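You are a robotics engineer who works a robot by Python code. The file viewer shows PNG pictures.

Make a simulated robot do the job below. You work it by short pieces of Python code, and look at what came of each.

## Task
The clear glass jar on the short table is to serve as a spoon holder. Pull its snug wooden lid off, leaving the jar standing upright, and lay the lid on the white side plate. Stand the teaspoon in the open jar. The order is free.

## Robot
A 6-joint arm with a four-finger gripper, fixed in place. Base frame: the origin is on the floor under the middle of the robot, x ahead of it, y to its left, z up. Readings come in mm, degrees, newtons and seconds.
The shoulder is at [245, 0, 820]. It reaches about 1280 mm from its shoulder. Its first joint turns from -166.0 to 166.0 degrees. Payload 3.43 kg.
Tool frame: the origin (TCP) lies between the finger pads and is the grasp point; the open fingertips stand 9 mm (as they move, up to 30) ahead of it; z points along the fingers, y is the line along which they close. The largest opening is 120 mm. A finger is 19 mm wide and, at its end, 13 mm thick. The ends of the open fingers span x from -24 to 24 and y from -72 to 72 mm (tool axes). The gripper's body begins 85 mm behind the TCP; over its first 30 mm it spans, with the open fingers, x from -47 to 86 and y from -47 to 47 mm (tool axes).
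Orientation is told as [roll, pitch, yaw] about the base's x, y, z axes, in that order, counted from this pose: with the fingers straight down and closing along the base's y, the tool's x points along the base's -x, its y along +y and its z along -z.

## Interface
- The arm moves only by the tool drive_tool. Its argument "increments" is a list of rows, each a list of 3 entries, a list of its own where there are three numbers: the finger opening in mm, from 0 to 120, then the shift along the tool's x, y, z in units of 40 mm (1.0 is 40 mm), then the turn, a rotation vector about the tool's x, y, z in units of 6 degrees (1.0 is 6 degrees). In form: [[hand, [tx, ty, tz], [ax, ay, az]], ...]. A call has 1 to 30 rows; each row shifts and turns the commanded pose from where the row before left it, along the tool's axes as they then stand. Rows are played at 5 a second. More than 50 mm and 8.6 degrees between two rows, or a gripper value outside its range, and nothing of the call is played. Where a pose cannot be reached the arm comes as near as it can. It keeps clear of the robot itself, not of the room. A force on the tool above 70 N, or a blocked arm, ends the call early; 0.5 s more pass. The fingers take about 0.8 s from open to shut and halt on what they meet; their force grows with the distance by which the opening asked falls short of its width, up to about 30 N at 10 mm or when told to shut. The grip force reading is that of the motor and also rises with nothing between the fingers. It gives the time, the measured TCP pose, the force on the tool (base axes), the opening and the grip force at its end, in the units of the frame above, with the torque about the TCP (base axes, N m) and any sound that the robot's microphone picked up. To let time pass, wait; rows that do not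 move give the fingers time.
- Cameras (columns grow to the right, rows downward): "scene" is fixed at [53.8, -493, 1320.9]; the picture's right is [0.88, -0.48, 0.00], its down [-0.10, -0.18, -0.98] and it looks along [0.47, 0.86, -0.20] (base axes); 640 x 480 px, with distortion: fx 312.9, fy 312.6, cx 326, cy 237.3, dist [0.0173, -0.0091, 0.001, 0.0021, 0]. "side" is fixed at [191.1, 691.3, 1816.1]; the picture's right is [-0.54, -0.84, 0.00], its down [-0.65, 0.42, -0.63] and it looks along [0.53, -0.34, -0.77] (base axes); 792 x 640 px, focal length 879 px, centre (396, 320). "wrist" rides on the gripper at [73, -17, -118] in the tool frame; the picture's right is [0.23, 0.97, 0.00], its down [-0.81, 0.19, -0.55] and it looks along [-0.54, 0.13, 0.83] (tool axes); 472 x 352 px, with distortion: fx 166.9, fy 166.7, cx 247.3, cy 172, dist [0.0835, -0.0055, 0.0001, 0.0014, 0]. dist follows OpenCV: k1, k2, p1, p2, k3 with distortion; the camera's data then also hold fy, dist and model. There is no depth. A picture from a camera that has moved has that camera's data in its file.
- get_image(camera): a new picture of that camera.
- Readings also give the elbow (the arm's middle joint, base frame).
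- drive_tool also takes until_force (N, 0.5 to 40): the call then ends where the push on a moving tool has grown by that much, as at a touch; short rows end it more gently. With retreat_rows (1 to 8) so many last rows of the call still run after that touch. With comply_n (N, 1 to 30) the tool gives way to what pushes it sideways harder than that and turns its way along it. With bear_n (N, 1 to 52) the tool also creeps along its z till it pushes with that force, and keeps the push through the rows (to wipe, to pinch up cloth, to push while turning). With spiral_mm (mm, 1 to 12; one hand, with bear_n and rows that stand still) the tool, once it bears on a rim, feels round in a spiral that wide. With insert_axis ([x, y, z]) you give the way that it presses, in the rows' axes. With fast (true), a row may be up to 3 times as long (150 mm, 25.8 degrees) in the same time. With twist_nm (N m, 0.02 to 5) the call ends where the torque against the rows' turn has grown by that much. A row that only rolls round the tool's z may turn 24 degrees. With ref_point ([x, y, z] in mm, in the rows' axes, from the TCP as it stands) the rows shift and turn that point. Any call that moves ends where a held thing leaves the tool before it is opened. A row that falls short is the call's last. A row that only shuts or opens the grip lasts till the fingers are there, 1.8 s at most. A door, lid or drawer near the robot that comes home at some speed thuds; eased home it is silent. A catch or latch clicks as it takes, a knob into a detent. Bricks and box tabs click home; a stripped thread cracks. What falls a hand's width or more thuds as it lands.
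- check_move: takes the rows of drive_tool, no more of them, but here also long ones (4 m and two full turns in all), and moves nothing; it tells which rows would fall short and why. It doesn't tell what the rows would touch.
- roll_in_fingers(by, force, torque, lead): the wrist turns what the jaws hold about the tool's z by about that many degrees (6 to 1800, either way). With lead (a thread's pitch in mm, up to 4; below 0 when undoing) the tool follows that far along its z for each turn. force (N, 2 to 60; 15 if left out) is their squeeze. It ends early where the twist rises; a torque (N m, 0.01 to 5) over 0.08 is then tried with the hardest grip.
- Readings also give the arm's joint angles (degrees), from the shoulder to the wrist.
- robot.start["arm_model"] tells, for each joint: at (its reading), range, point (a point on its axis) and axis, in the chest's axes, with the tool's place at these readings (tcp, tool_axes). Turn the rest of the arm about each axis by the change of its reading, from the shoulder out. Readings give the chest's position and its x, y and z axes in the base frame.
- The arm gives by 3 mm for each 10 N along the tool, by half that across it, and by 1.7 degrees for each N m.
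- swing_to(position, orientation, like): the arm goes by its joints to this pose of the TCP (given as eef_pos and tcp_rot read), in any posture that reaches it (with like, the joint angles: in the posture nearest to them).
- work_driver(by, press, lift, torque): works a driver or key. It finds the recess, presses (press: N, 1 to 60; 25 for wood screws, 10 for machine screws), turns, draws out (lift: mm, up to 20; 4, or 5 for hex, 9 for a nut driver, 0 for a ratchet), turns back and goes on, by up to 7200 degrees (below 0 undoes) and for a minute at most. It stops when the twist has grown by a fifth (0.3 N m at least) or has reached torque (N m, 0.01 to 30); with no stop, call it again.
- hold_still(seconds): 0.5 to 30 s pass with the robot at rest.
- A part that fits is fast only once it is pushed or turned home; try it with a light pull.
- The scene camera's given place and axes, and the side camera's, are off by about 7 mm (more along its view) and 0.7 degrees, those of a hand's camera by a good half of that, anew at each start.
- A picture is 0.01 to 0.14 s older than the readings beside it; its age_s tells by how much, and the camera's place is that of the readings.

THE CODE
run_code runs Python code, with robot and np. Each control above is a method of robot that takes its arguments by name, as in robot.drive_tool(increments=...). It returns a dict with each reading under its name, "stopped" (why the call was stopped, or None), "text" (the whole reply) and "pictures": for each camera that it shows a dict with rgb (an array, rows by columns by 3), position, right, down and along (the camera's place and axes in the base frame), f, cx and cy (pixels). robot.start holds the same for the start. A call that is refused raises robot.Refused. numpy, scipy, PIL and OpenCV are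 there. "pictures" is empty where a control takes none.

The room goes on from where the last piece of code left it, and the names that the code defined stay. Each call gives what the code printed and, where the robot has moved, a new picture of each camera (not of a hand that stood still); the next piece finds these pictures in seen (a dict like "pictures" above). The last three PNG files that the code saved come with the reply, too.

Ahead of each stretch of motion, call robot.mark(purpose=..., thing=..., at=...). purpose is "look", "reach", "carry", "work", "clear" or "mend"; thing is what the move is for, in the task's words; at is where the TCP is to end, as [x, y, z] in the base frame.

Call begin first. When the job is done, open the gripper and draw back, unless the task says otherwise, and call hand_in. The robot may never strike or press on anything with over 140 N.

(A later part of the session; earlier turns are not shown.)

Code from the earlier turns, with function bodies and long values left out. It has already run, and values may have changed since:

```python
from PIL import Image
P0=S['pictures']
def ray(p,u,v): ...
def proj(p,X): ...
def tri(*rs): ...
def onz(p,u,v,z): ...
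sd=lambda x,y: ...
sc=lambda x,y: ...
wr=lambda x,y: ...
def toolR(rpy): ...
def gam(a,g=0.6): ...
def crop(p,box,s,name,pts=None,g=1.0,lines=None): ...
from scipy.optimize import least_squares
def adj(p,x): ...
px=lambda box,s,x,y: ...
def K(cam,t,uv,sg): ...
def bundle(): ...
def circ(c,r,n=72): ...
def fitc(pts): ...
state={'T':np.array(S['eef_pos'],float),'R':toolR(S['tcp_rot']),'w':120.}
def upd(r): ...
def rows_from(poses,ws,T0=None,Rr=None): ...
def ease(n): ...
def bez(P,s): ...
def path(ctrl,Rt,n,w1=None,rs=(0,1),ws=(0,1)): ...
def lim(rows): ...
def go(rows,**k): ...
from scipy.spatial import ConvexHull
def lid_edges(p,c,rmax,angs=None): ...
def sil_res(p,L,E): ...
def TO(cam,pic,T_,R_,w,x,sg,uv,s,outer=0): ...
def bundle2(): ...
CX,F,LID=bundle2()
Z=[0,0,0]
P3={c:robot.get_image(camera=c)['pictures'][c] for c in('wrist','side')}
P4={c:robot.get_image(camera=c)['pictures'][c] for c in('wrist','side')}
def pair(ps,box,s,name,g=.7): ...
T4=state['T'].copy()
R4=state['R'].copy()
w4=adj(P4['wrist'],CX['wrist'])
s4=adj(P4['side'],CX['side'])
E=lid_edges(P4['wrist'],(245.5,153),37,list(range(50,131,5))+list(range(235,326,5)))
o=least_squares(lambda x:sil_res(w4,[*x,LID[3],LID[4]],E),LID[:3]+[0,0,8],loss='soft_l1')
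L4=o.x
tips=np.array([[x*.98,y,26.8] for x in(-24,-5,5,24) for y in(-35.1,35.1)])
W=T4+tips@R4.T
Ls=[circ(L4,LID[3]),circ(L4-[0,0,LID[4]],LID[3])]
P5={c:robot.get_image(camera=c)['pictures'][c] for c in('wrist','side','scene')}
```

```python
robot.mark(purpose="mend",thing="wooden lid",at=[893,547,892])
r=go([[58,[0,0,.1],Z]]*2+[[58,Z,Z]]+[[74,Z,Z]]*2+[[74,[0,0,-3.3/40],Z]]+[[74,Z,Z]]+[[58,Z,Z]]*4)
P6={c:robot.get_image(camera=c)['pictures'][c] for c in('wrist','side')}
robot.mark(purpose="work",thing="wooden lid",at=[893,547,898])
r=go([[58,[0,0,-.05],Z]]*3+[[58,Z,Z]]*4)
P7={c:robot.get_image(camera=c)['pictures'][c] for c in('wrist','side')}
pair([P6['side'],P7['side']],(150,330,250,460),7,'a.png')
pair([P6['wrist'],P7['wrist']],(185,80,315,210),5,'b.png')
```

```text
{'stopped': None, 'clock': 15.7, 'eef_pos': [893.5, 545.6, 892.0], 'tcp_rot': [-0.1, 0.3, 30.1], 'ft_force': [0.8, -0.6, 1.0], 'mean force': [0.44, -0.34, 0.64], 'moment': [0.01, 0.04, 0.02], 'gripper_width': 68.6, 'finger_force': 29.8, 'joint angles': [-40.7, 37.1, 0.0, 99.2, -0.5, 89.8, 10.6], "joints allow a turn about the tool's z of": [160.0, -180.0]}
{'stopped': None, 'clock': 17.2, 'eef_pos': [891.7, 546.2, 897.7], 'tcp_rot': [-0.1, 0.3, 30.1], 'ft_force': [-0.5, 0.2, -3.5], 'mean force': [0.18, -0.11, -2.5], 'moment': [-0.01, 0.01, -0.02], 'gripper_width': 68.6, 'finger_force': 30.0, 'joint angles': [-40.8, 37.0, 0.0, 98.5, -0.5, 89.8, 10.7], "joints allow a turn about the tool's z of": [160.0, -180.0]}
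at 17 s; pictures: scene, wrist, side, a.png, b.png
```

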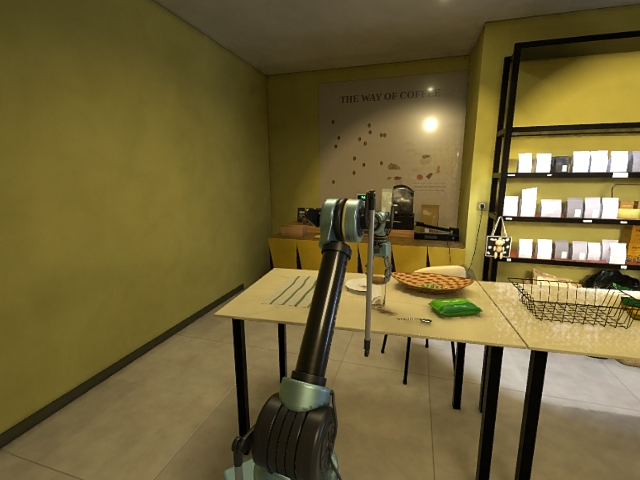

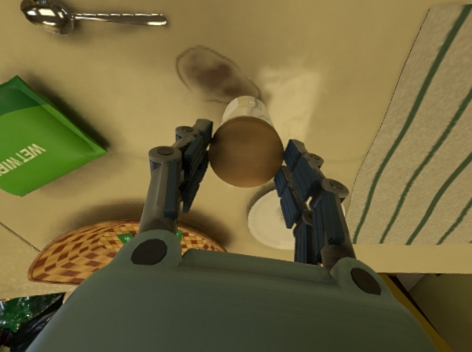

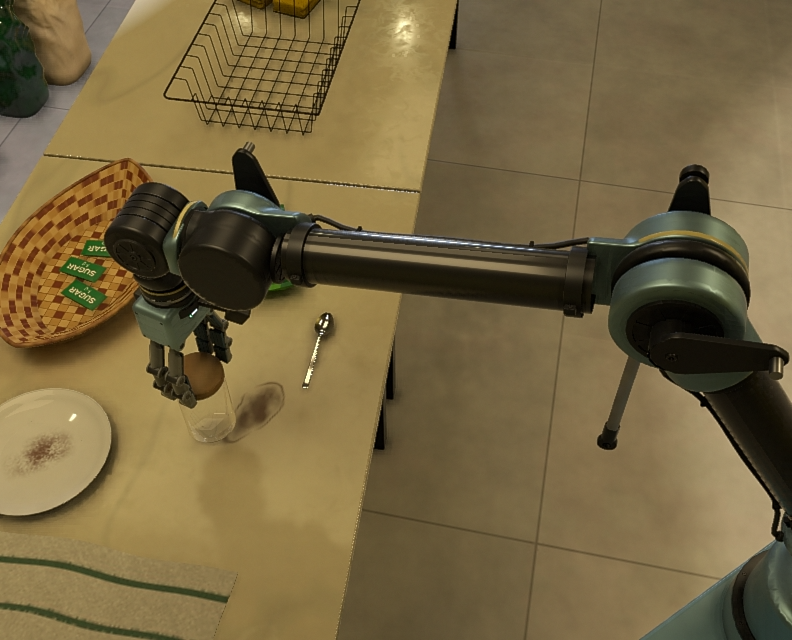

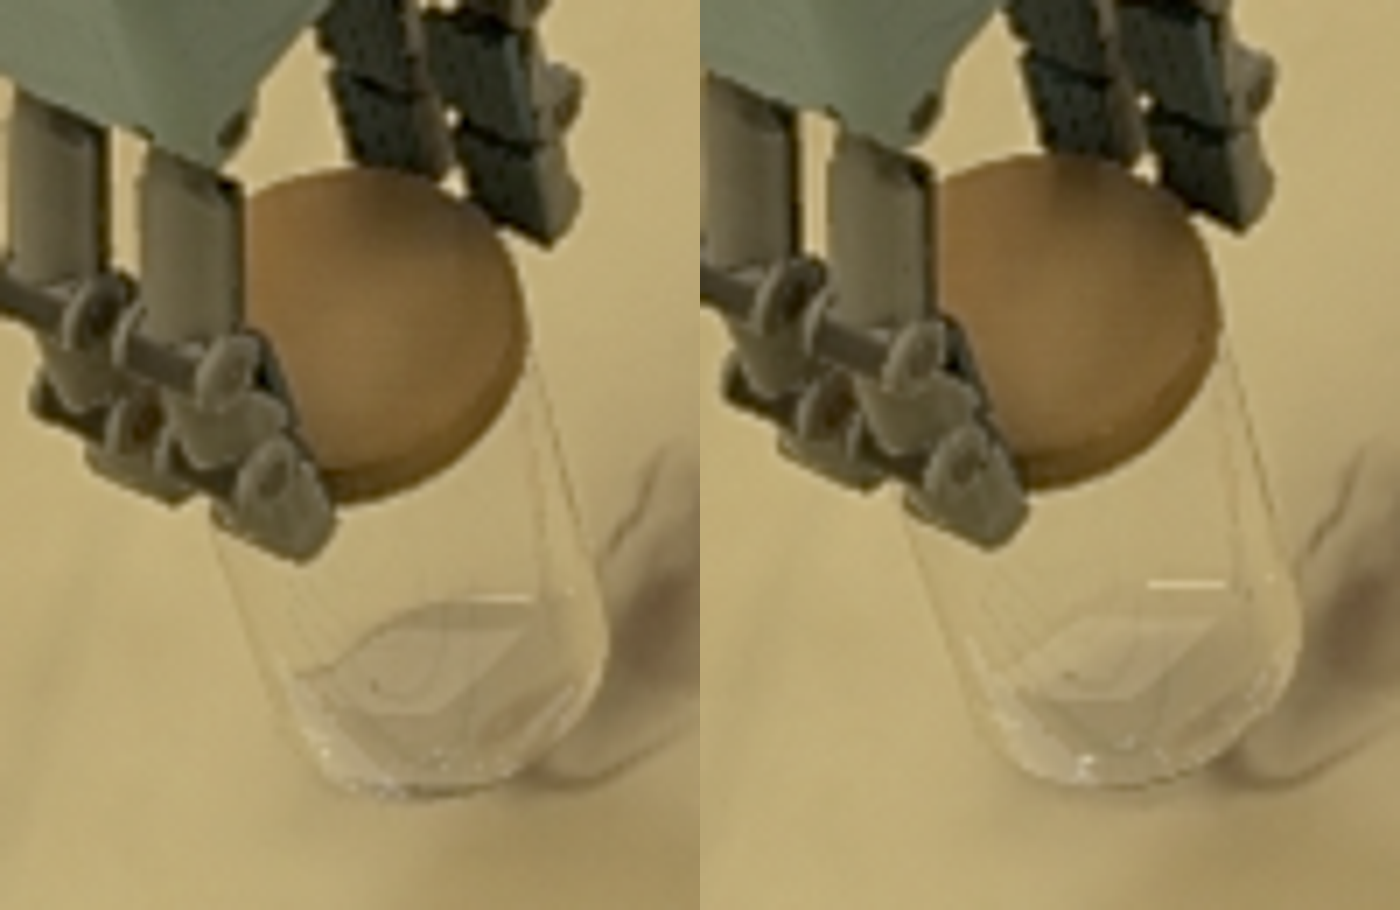

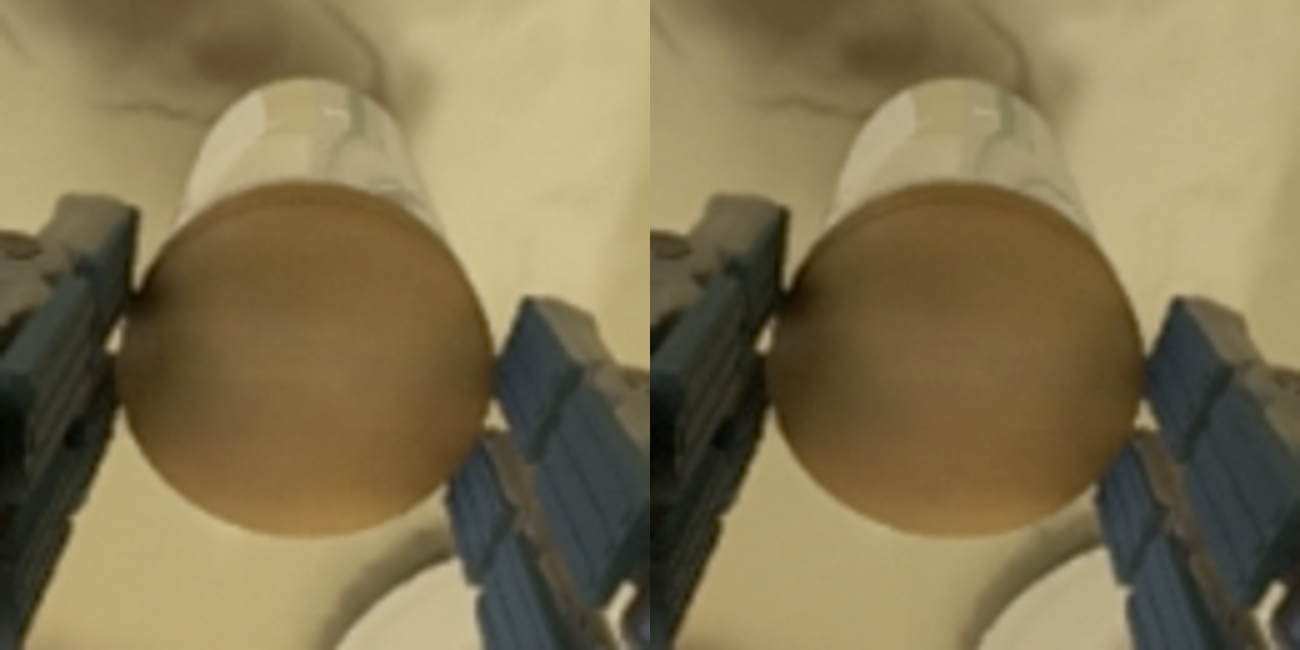

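```python
robot.mark(purpose="work",thing="wooden lid",at=[892,549,892])
r=go([[58,[0,0,.07],Z]]*2)
r=go([[58,Z,Z]]*3+[[58,Z,[1/6,0,0]]]*5+[[58,Z,Z]]*2,bear_n=10,ref_point=[-1,34,32])
print(r['text'])
P8={c:robot.get_image(camera=c)['pictures'][c] for c in('wrist','side')}
pair([P6['side'],P8['side']],(150,330,250,460),7,'a.png')
pair([P6['wrist'],P8['wrist']],(185,80,315,210),5,'b.png')
```

```text
{'stopped': None, 'clock': 18.1, 'eef_pos': [894.0, 546.1, 892.5], 'tcp_rot': [-0.1, 0.3, 30.1], 'ft_force': [0.8, 0.2, -2.7], 'moment': [0.02, -0.02, 0.02], 'gripper_width': 68.6, 'finger_force': 30.1, 'joint angles': [-40.8, 37.2, 0.0, 99.0, -0.5, 89.8, 10.7], "joints allow a turn about the tool's z of": [160.0, -180.0]}
{'stopped': None, 'clock': 20.2, 'eef_pos': [890.8, 549.8, 891.8], 'tcp_rot': [-3.4, 0.1, 30.0], 'ft_force': [-1.0, 2.1, 7.6], 'mean force': [-1.48, 3.11, 5.92], 'moment': [0.57, 0.33, -0.03], 'gripper_width': 68.6, 'finger_force': 29.8, 'joint angles': [-42.1, 37.5, 0.0, 99.0, -3.8, 90.3, 12.1], "joints allow a turn about the tool's z of": [160.0, -180.0]}
clock: 20.2
eef_pos: [890.8, 549.8, 891.8]
tcp_rot: [-3.4, 0.1, 30.0]
ft_force: [-1.0, 2.1, 7.6]
mean force: [-1.48, 3.11, 5.92]
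moment: [0.57, 0.33, -0.03]
gripper_width: 68.6
finger_force: 29.8
joint angles: [-42.1, 37.5, 0.0, 99.0, -3.8, 90.3, 12.1]
elbow: [469.7, 202.5, 1215.6]
joints allow a turn about the tool's z of: [160.0, -180.0]
chest position: [255.2, 0.0, 816.9]
chest axes: [[0.9999, 0.0001, -0.0131], [-0.0001, 1.0, 0.0], [0.0131, 0.0, 0.9999]]
at 20 s; pictures: scene, wrist, side, a.png, b.png
```

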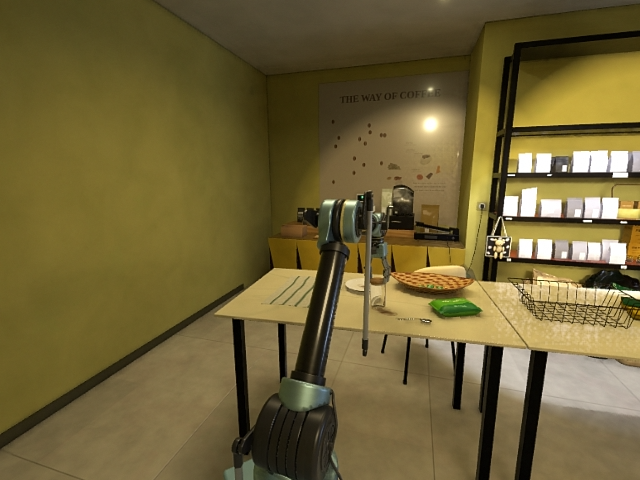

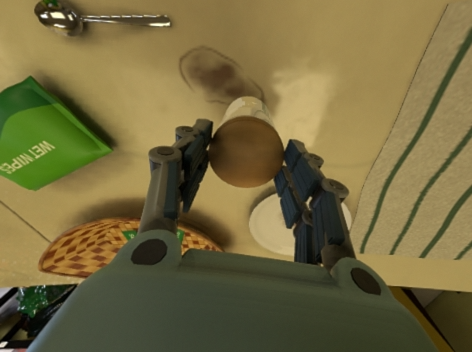

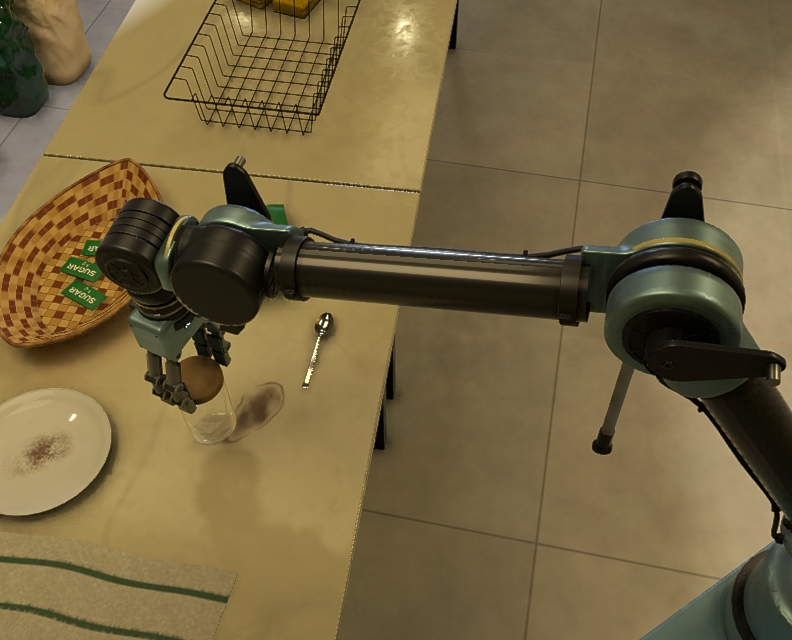

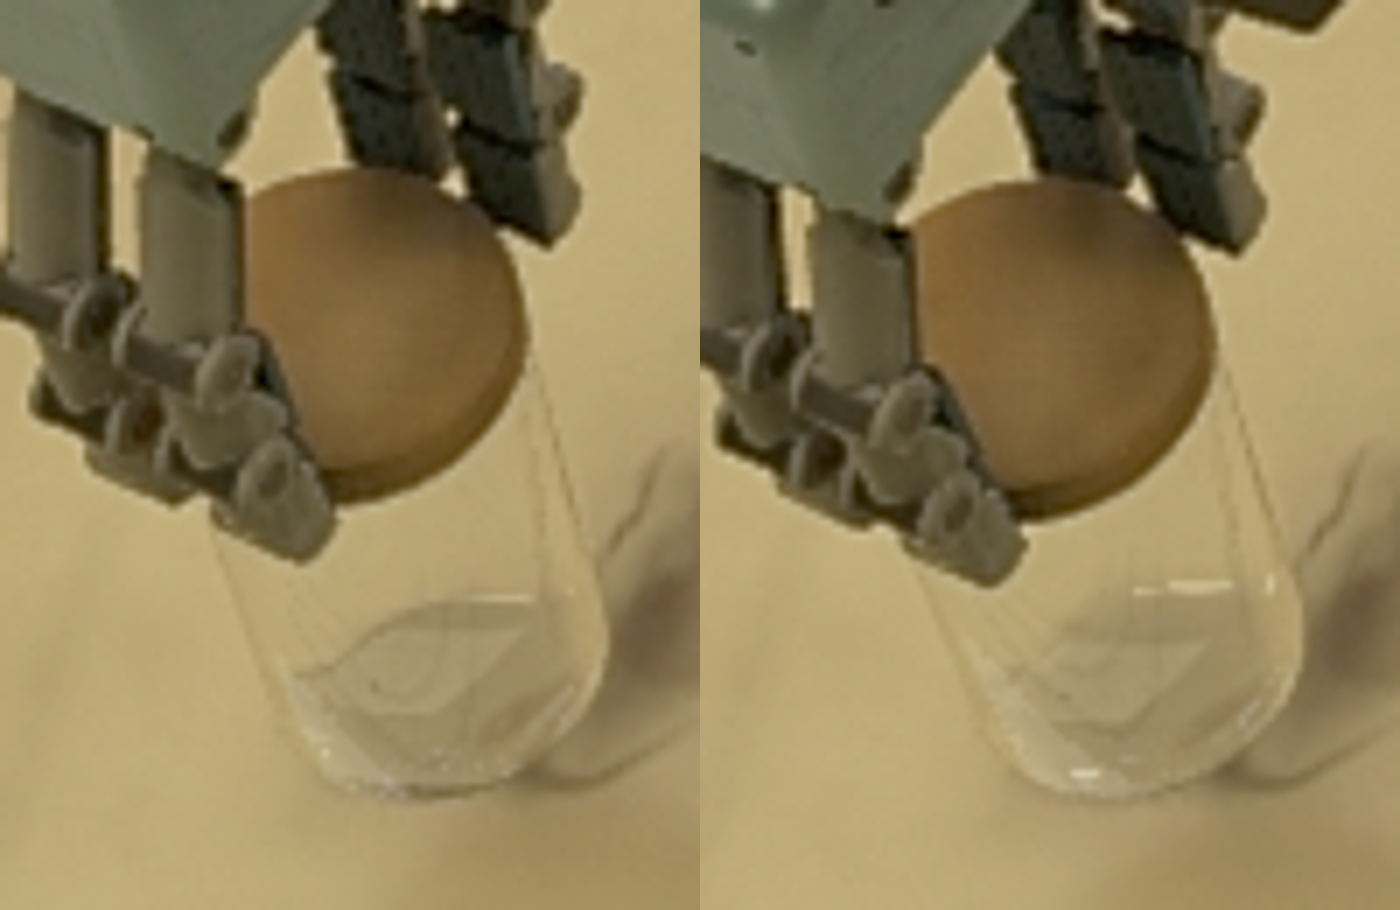

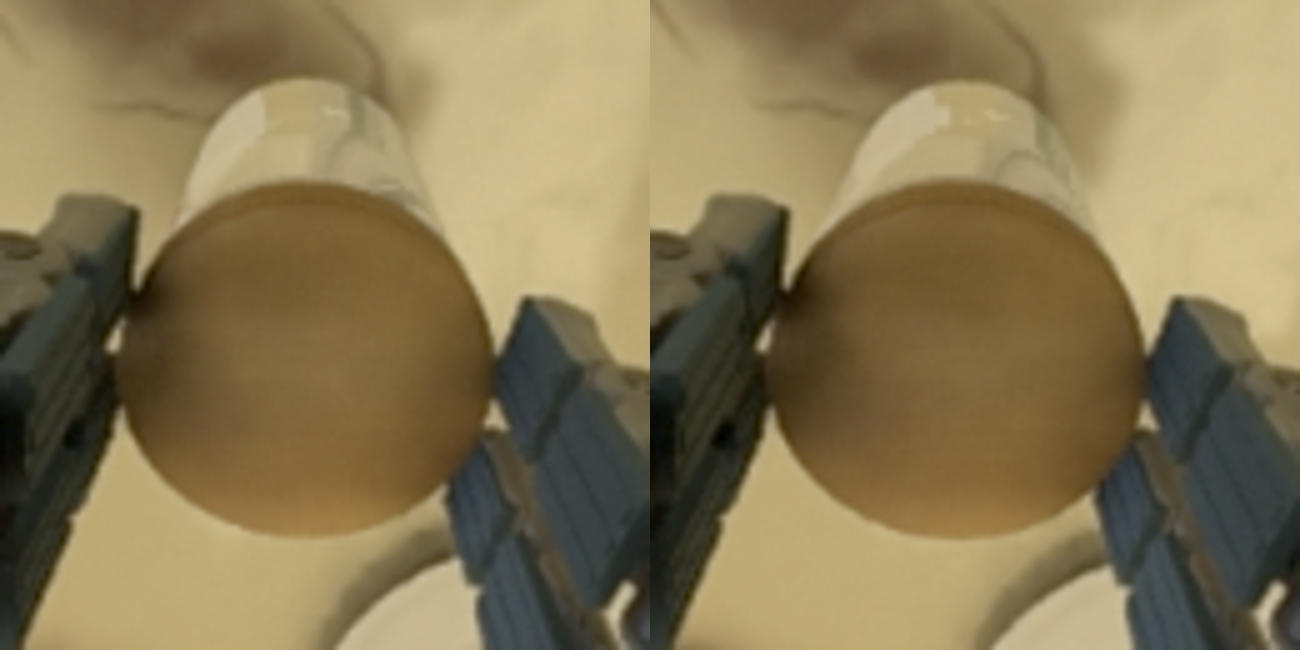

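```python
r=upd(robot.hold_still(seconds=1.5))
P9={c:robot.get_image(camera=c)['pictures'][c] for c in('wrist','side','scene')}
pair([P6['wrist'],P8['wrist'],P9['wrist']],(210,88,285,135),7,'b.png',1.2)
pair([P0['scene'],P9['scene']],(355,255,405,320),12,'c.png')
```

```text
{'stopped': None, 'clock': 21.7, 'eef_pos': [891.0, 549.7, 891.7], 'tcp_rot': [-3.5, 0.0, 30.0], 'ft_force': [-1.3, 2.6, 8.0], 'mean force': [-1.15, 2.6, 7.79], 'moment': [0.58, 0.31, 0.01], 'gripper_width': 68.6, 'finger_force': 29.5, 'joint angles': [-42.1, 37.5, 0.0, 99.0, -3.9, 90.3, 12.1]}
at 22 s; pictures: scene, wrist, side, b.png, c.png
```

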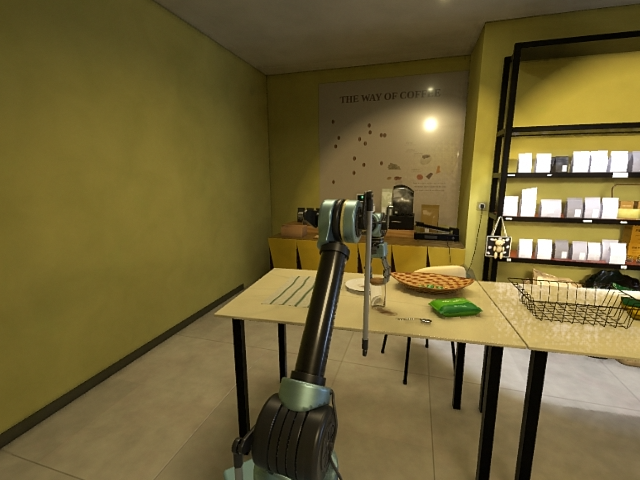

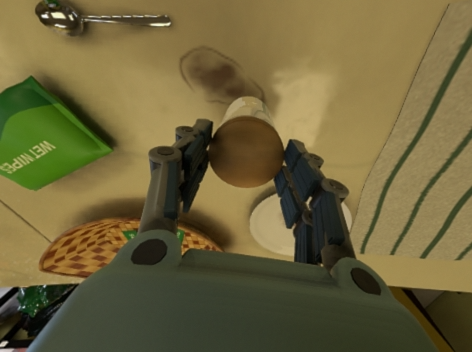

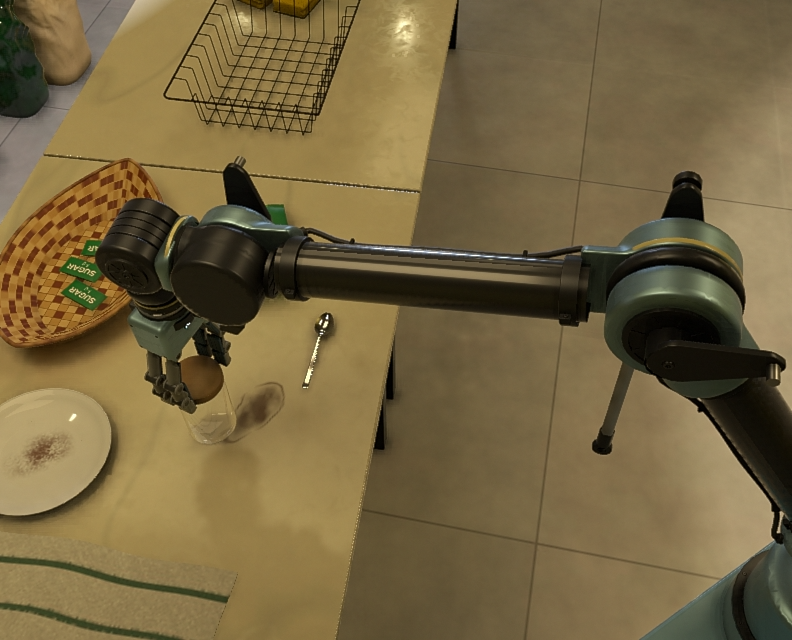

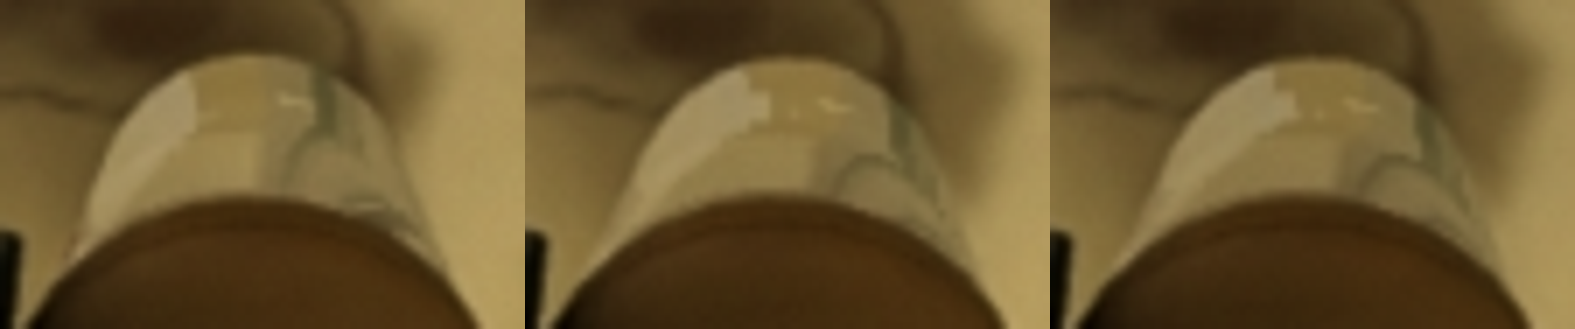

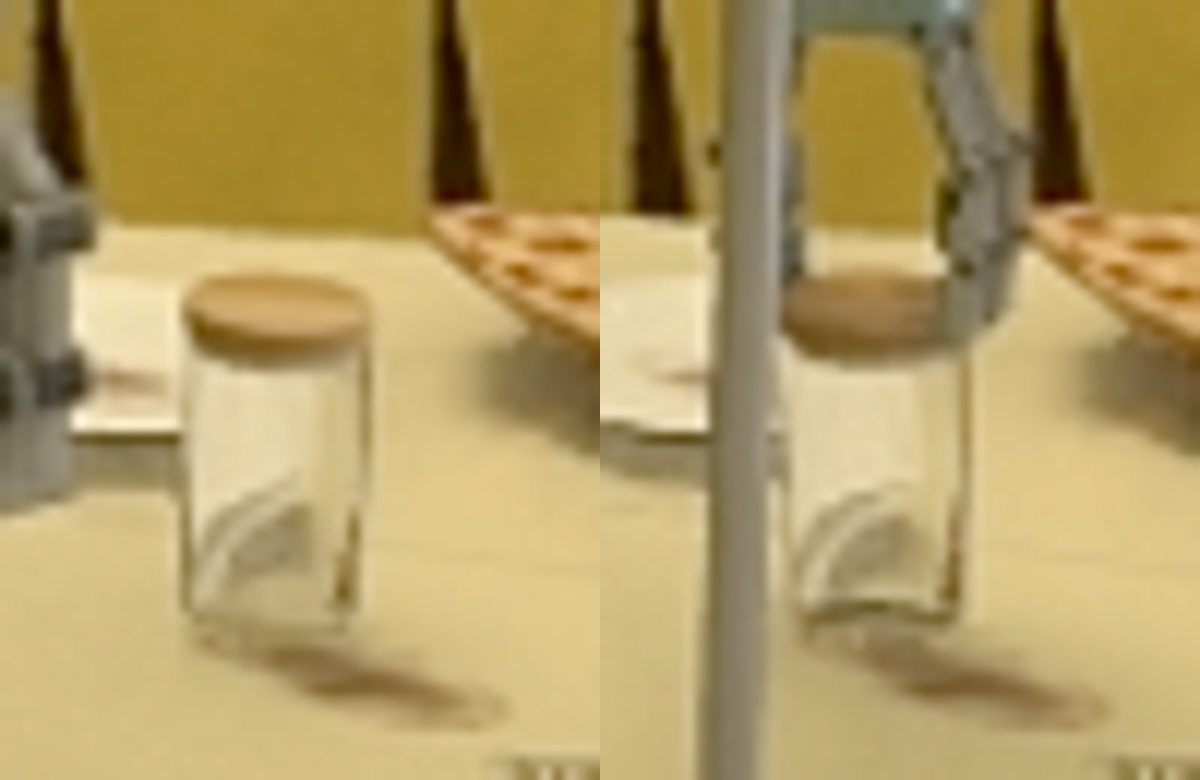

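```python
r=go([[58,Z,Z]]*2+[[58,[0,-.7/40,0],[1/6,0,0]]]*4+[[58,Z,Z]]*3,bear_n=14,ref_point=[-1,34,32])
P10={c:robot.get_image(camera=c)['pictures'][c] for c in('wrist','side','scene')}
pair([P6['side'],P10['side']],(150,330,250,460),7,'a.png')
pair([P6['wrist'],P10['wrist']],(185,80,315,210),5,'b.png')
pair([P0['scene'],P10['scene']],(355,255,405,320),12,'c.png')
```

```text
{'stopped': None, 'clock': 23.7, 'eef_pos': [891.1, 549.5, 890.5], 'tcp_rot': [-7.3, 0.1, 30.3], 'ft_force': [-0.8, 2.4, 8.5], 'mean force': [-1.62, 3.91, 8.39], 'moment': [0.53, 0.26, -0.04], 'gripper_width': 69.2, 'finger_force': 29.8, 'joint angles': [-43.1, 38.1, 0.0, 99.0, -7.6, 91.3, 12.8], "joints allow a turn about the tool's z of": [160.0, -180.0]}
at 24 s; pictures: scene, wrist, side, a.png, b.png, c.png
```

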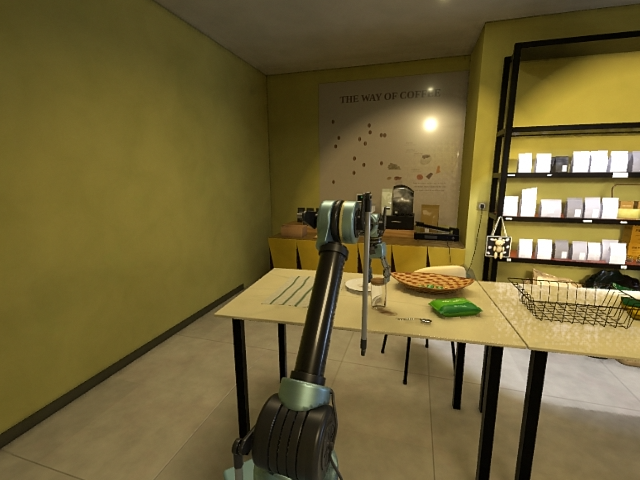

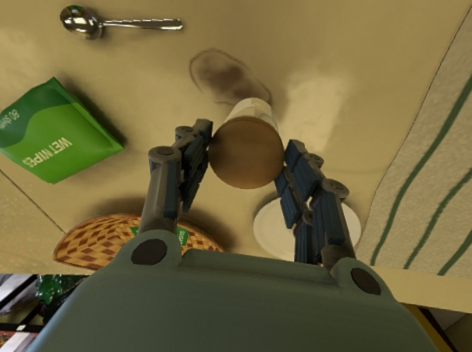

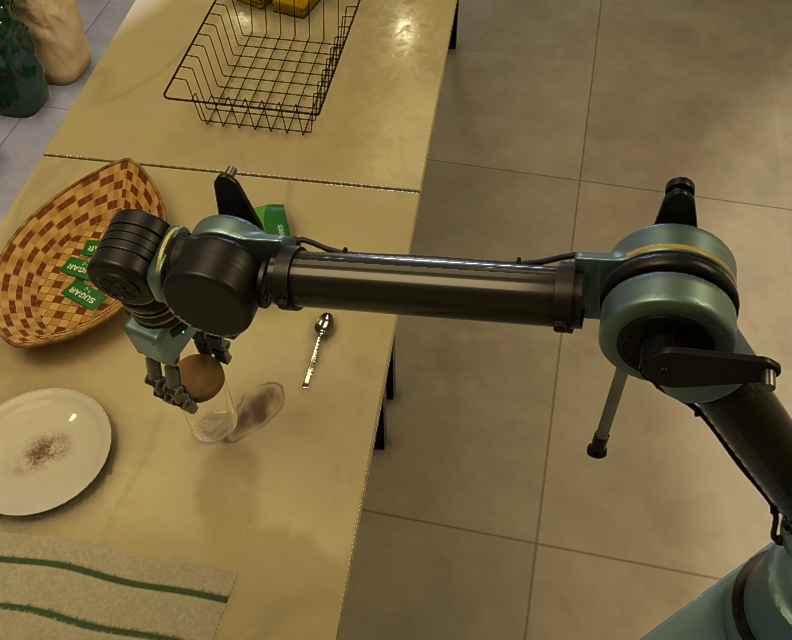

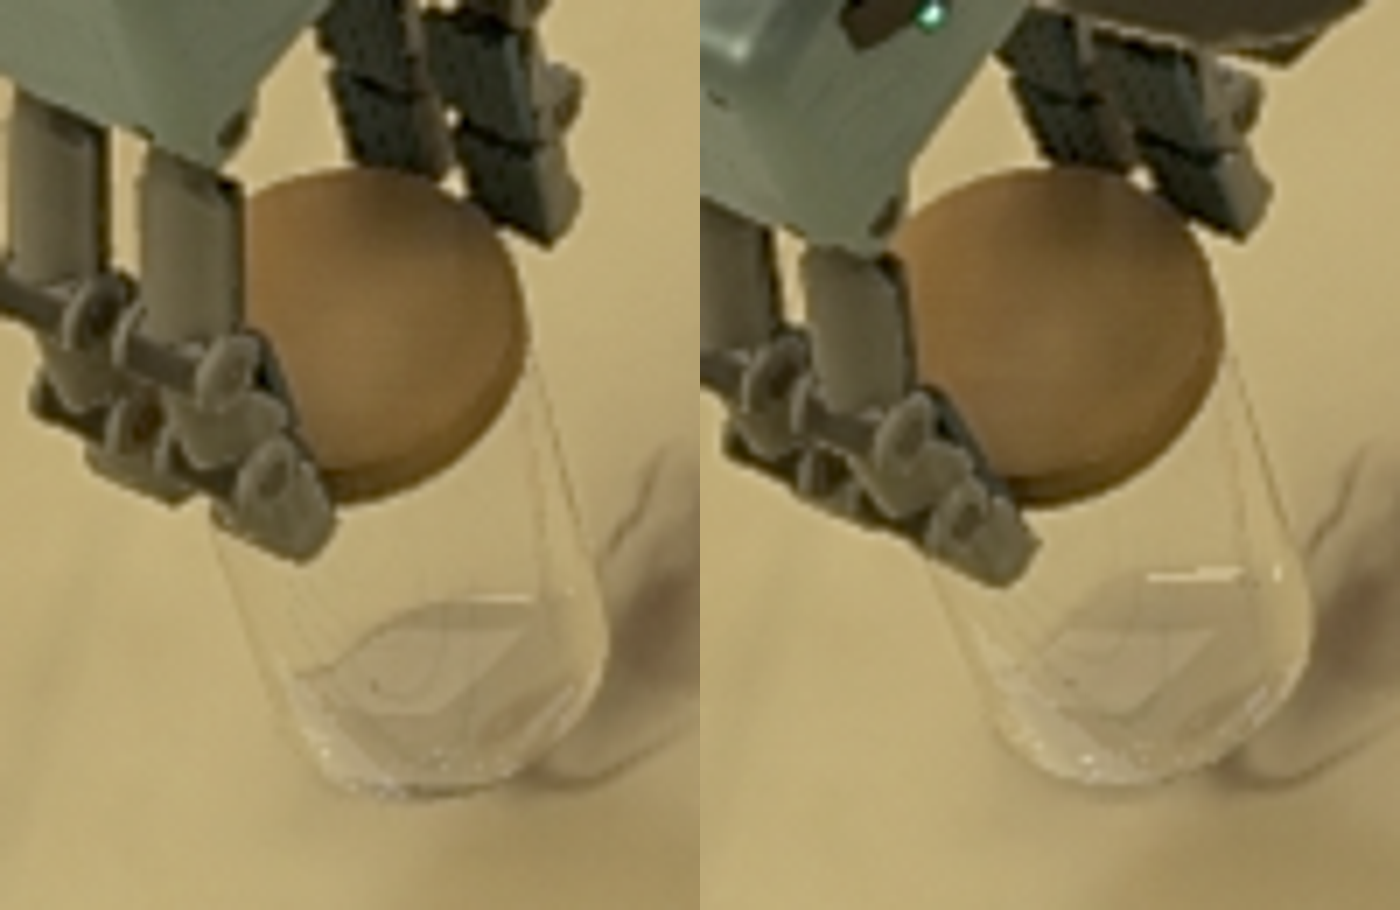

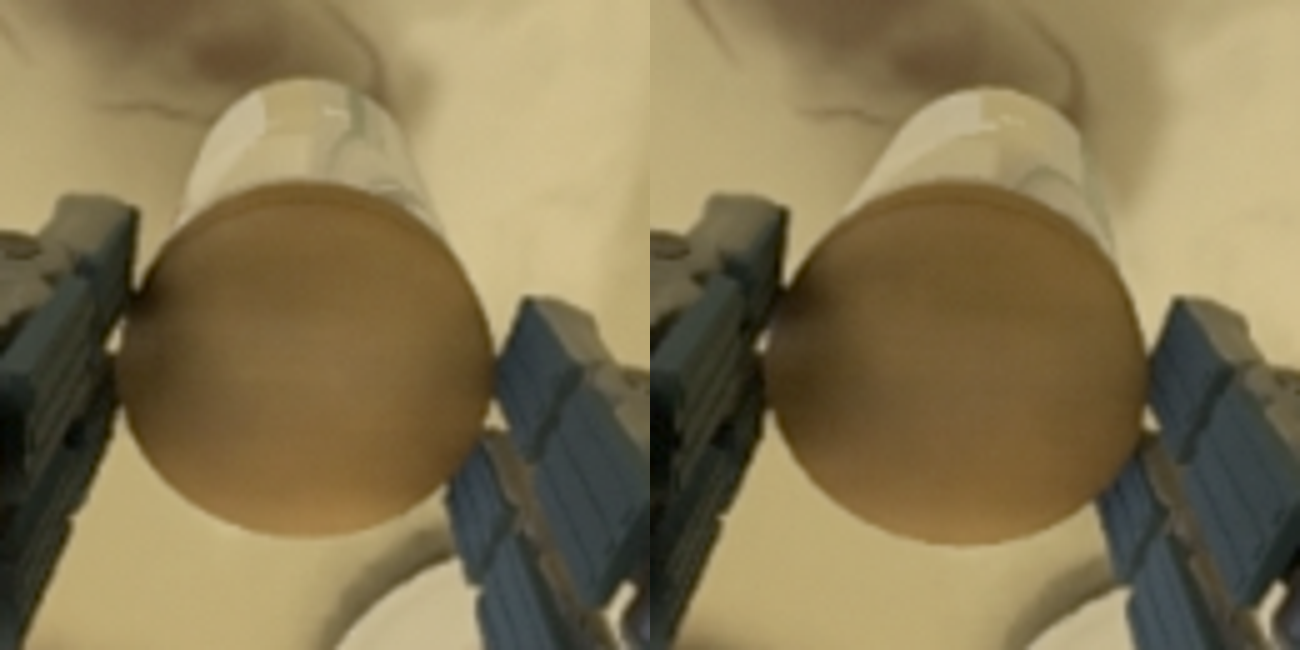

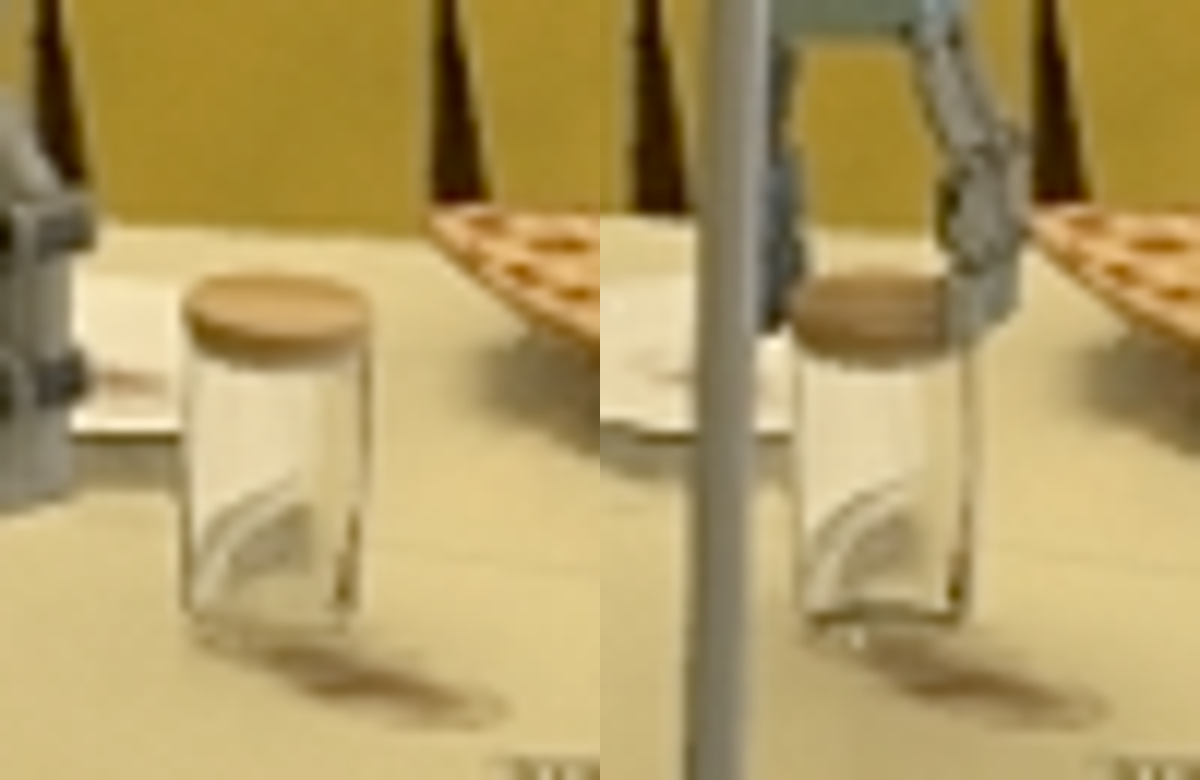

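```python
T10=state['T'].copy();R10=state['R'].copy()
def tiltcirc(c,n,r,k=90):
    n=np.array(n,float);n/=np.linalg.norm(n); e1=np.cross(n,[0,1,0]);e1/=np.linalg.norm(e1);e2=np.cross(n,e1)
    a=np.linspace(0,2*np.pi,k+1); return np.array(c)+r*(np.outer(np.cos(a),e1)+np.outer(np.sin(a),e2))
def lidc(x):
    n=np.array([np.tan(np.radians(x[3])),np.tan(np.radians(x[4])),1]);n/=np.linalg.norm(n)
    return [tiltcirc(x[:3],n,LID[3]),tiltcirc(x[:3]-n*LID[4],n,LID[3])],n
def silr(p,x,E,off=(0,0)):
    pts=np.vstack([proj(p,c) for c in lidc(x)[0]])+off
    h=ConvexHull(pts); return (E@h.equations[:,:2].T+h.equations[:,2]).max(1)
def fitlid(P,x0):
    w=adj(P['wrist'],CX['wrist']); s=adj(P['side'],CX['side'])
    Ew=lid_edges(P['wrist'],(245.5,152),36,list(range(55,141,5))+list(range(225,346,5)))
    c=proj(s,x0[:3]-[0,0,5])[0]
    Es=lid_edges(P['side'],c,25,list(range(-20,86,5))+list(range(235,256,5)))
    o=least_squares(lambda x:np.r_[silr(w,x,Ew),silr(s,x,Es,x[5:7]),x[5:7]/15],np.r_[x0,0,0],loss='soft_l1',f_scale=.2)
    return o.x,w,s
for nm,P in(('P6',P6),('P9',P9),('P10',P10)):
    x,w,s=fitlid(P,np.array([893,547,869.,0,0]))
    print(nm,x.round(1))
Ls,n=lidc(x)
print('lid top in tool',R10.T@(x[:3]-T10),'n in tool',R10.T@n)
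tips=np.array([[xx*.98,y,26.8] for xx in(-24,-5,5,24) for y in(-35.1,35.1)]);W=T10+tips@R10.T
print('tip depth under lid top',((x[:3]-W)@n).round(1))
crop(w,(185,90,315,200),9,'a.png',W,.55,lines=Ls)
crop(s,(150,335,250,450),10,'b.png',W,.6,lines=Ls)
```

```text
P6 [ 8.956e+02  5.454e+02  8.709e+02 -3.000e-01 -1.000e-01  3.000e-01
  2.300e+00]
P9 [893.6 549.9 871.   -1.4   1.8   1.    1.6]
P10 [895.6 545.9 871.9  -1.5   1.8   0.    2.9]
lid top in tool [-2.12926662 -2.95712405 19.16245508] n in tool [ 0.00910413 -0.08741228 -0.99613062]
tip depth under lid top [ 5.  11.1  4.8 11.   4.7 10.9  4.6 10.7]
at 24 s; pictures: a.png, b.png
```

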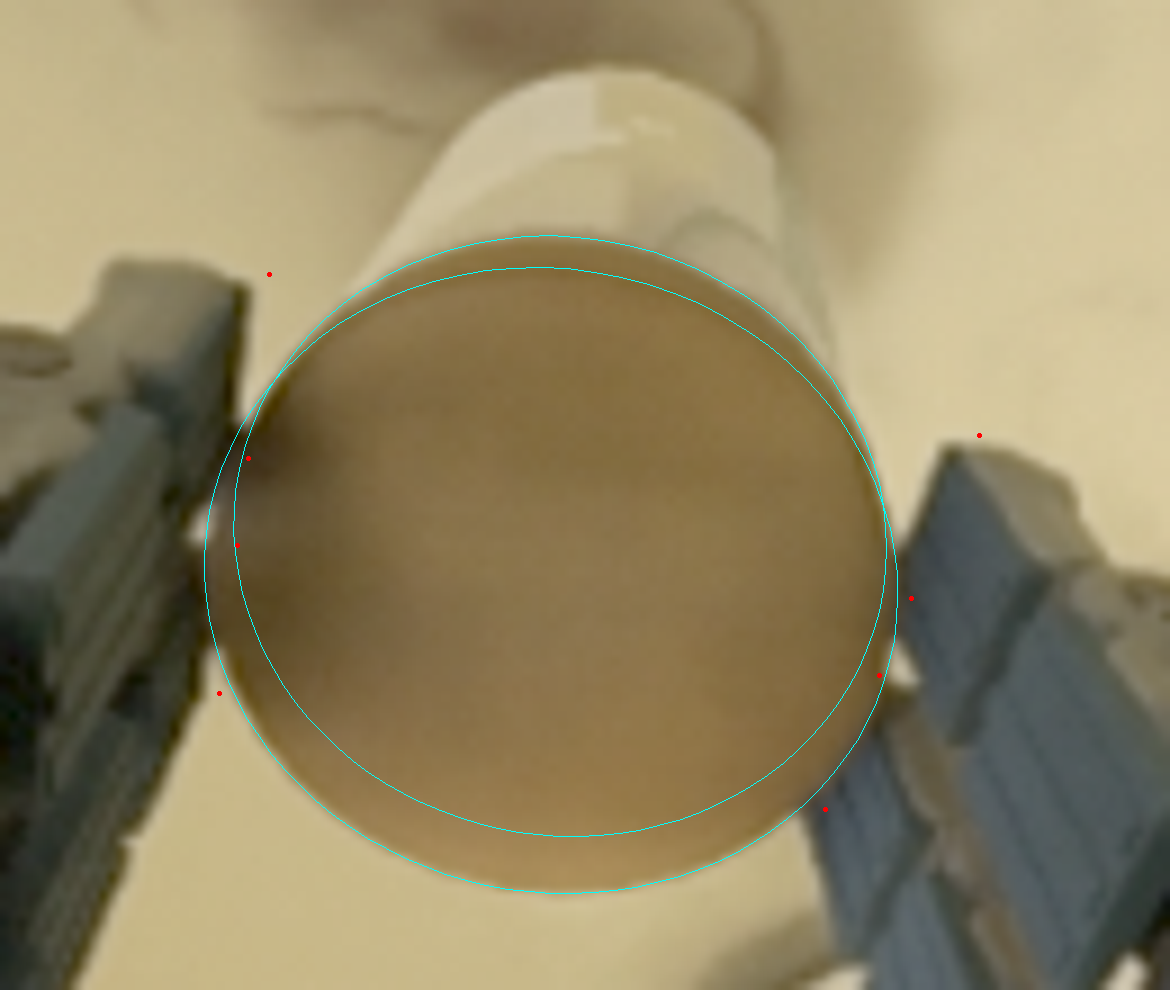

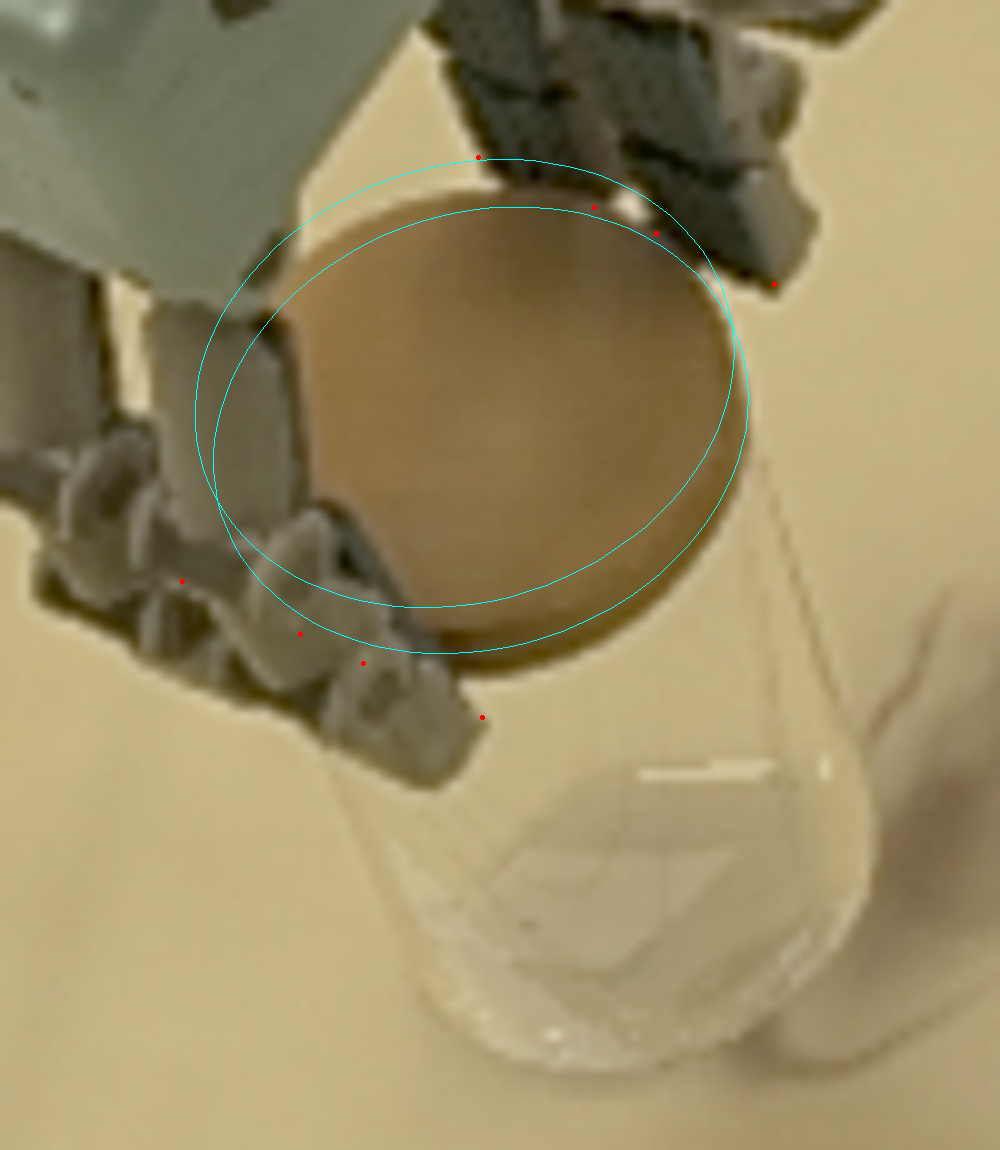

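```python
def avg(ps): 
    q=dict(ps[0]); q['rgb']=np.mean([p['rgb'].astype(float) for p in ps],0); return q
def enh(p,box,s,name,lo,hi,lines=None):
    a=np.clip((p['rgb'].astype(float)-lo)/(np.array(hi)-lo),0,1)*255
    q=dict(p);q['rgb']=a.astype(np.uint8); crop(q,box,s,name,lines=lines)
s0=adj(P0['side'],CX['side'])
print(P0['side']['rgb'][420,165])
def sil_lines(p,c,r,z0,z1):
    d=np.array(c[:2])-p['position'][:2]; d/=np.linalg.norm(d); e=np.array([-d[1],d[0]])
    return [np.array([[*(c[:2]+sg*r*e),z0],[*(c[:2]+sg*r*e),z1]]) for sg in(-1,1)]
enh(s0,(160,345,245,455),11,'a.png',np.array([110,90,30]),[200,180,120],lines=sil_lines(s0,LID,34.9,745,857))
enh(s0,(160,345,245,455),11,'b.png',np.array([110,90,30]),[200,180,120])
enh(P10['wrist'],(205,88,295,150),12,'c.png',np.array([60,50,10]),[190,170,130])
```

```text
[166 142  84]
at 24 s; pictures: a.png, b.png, c.png
```

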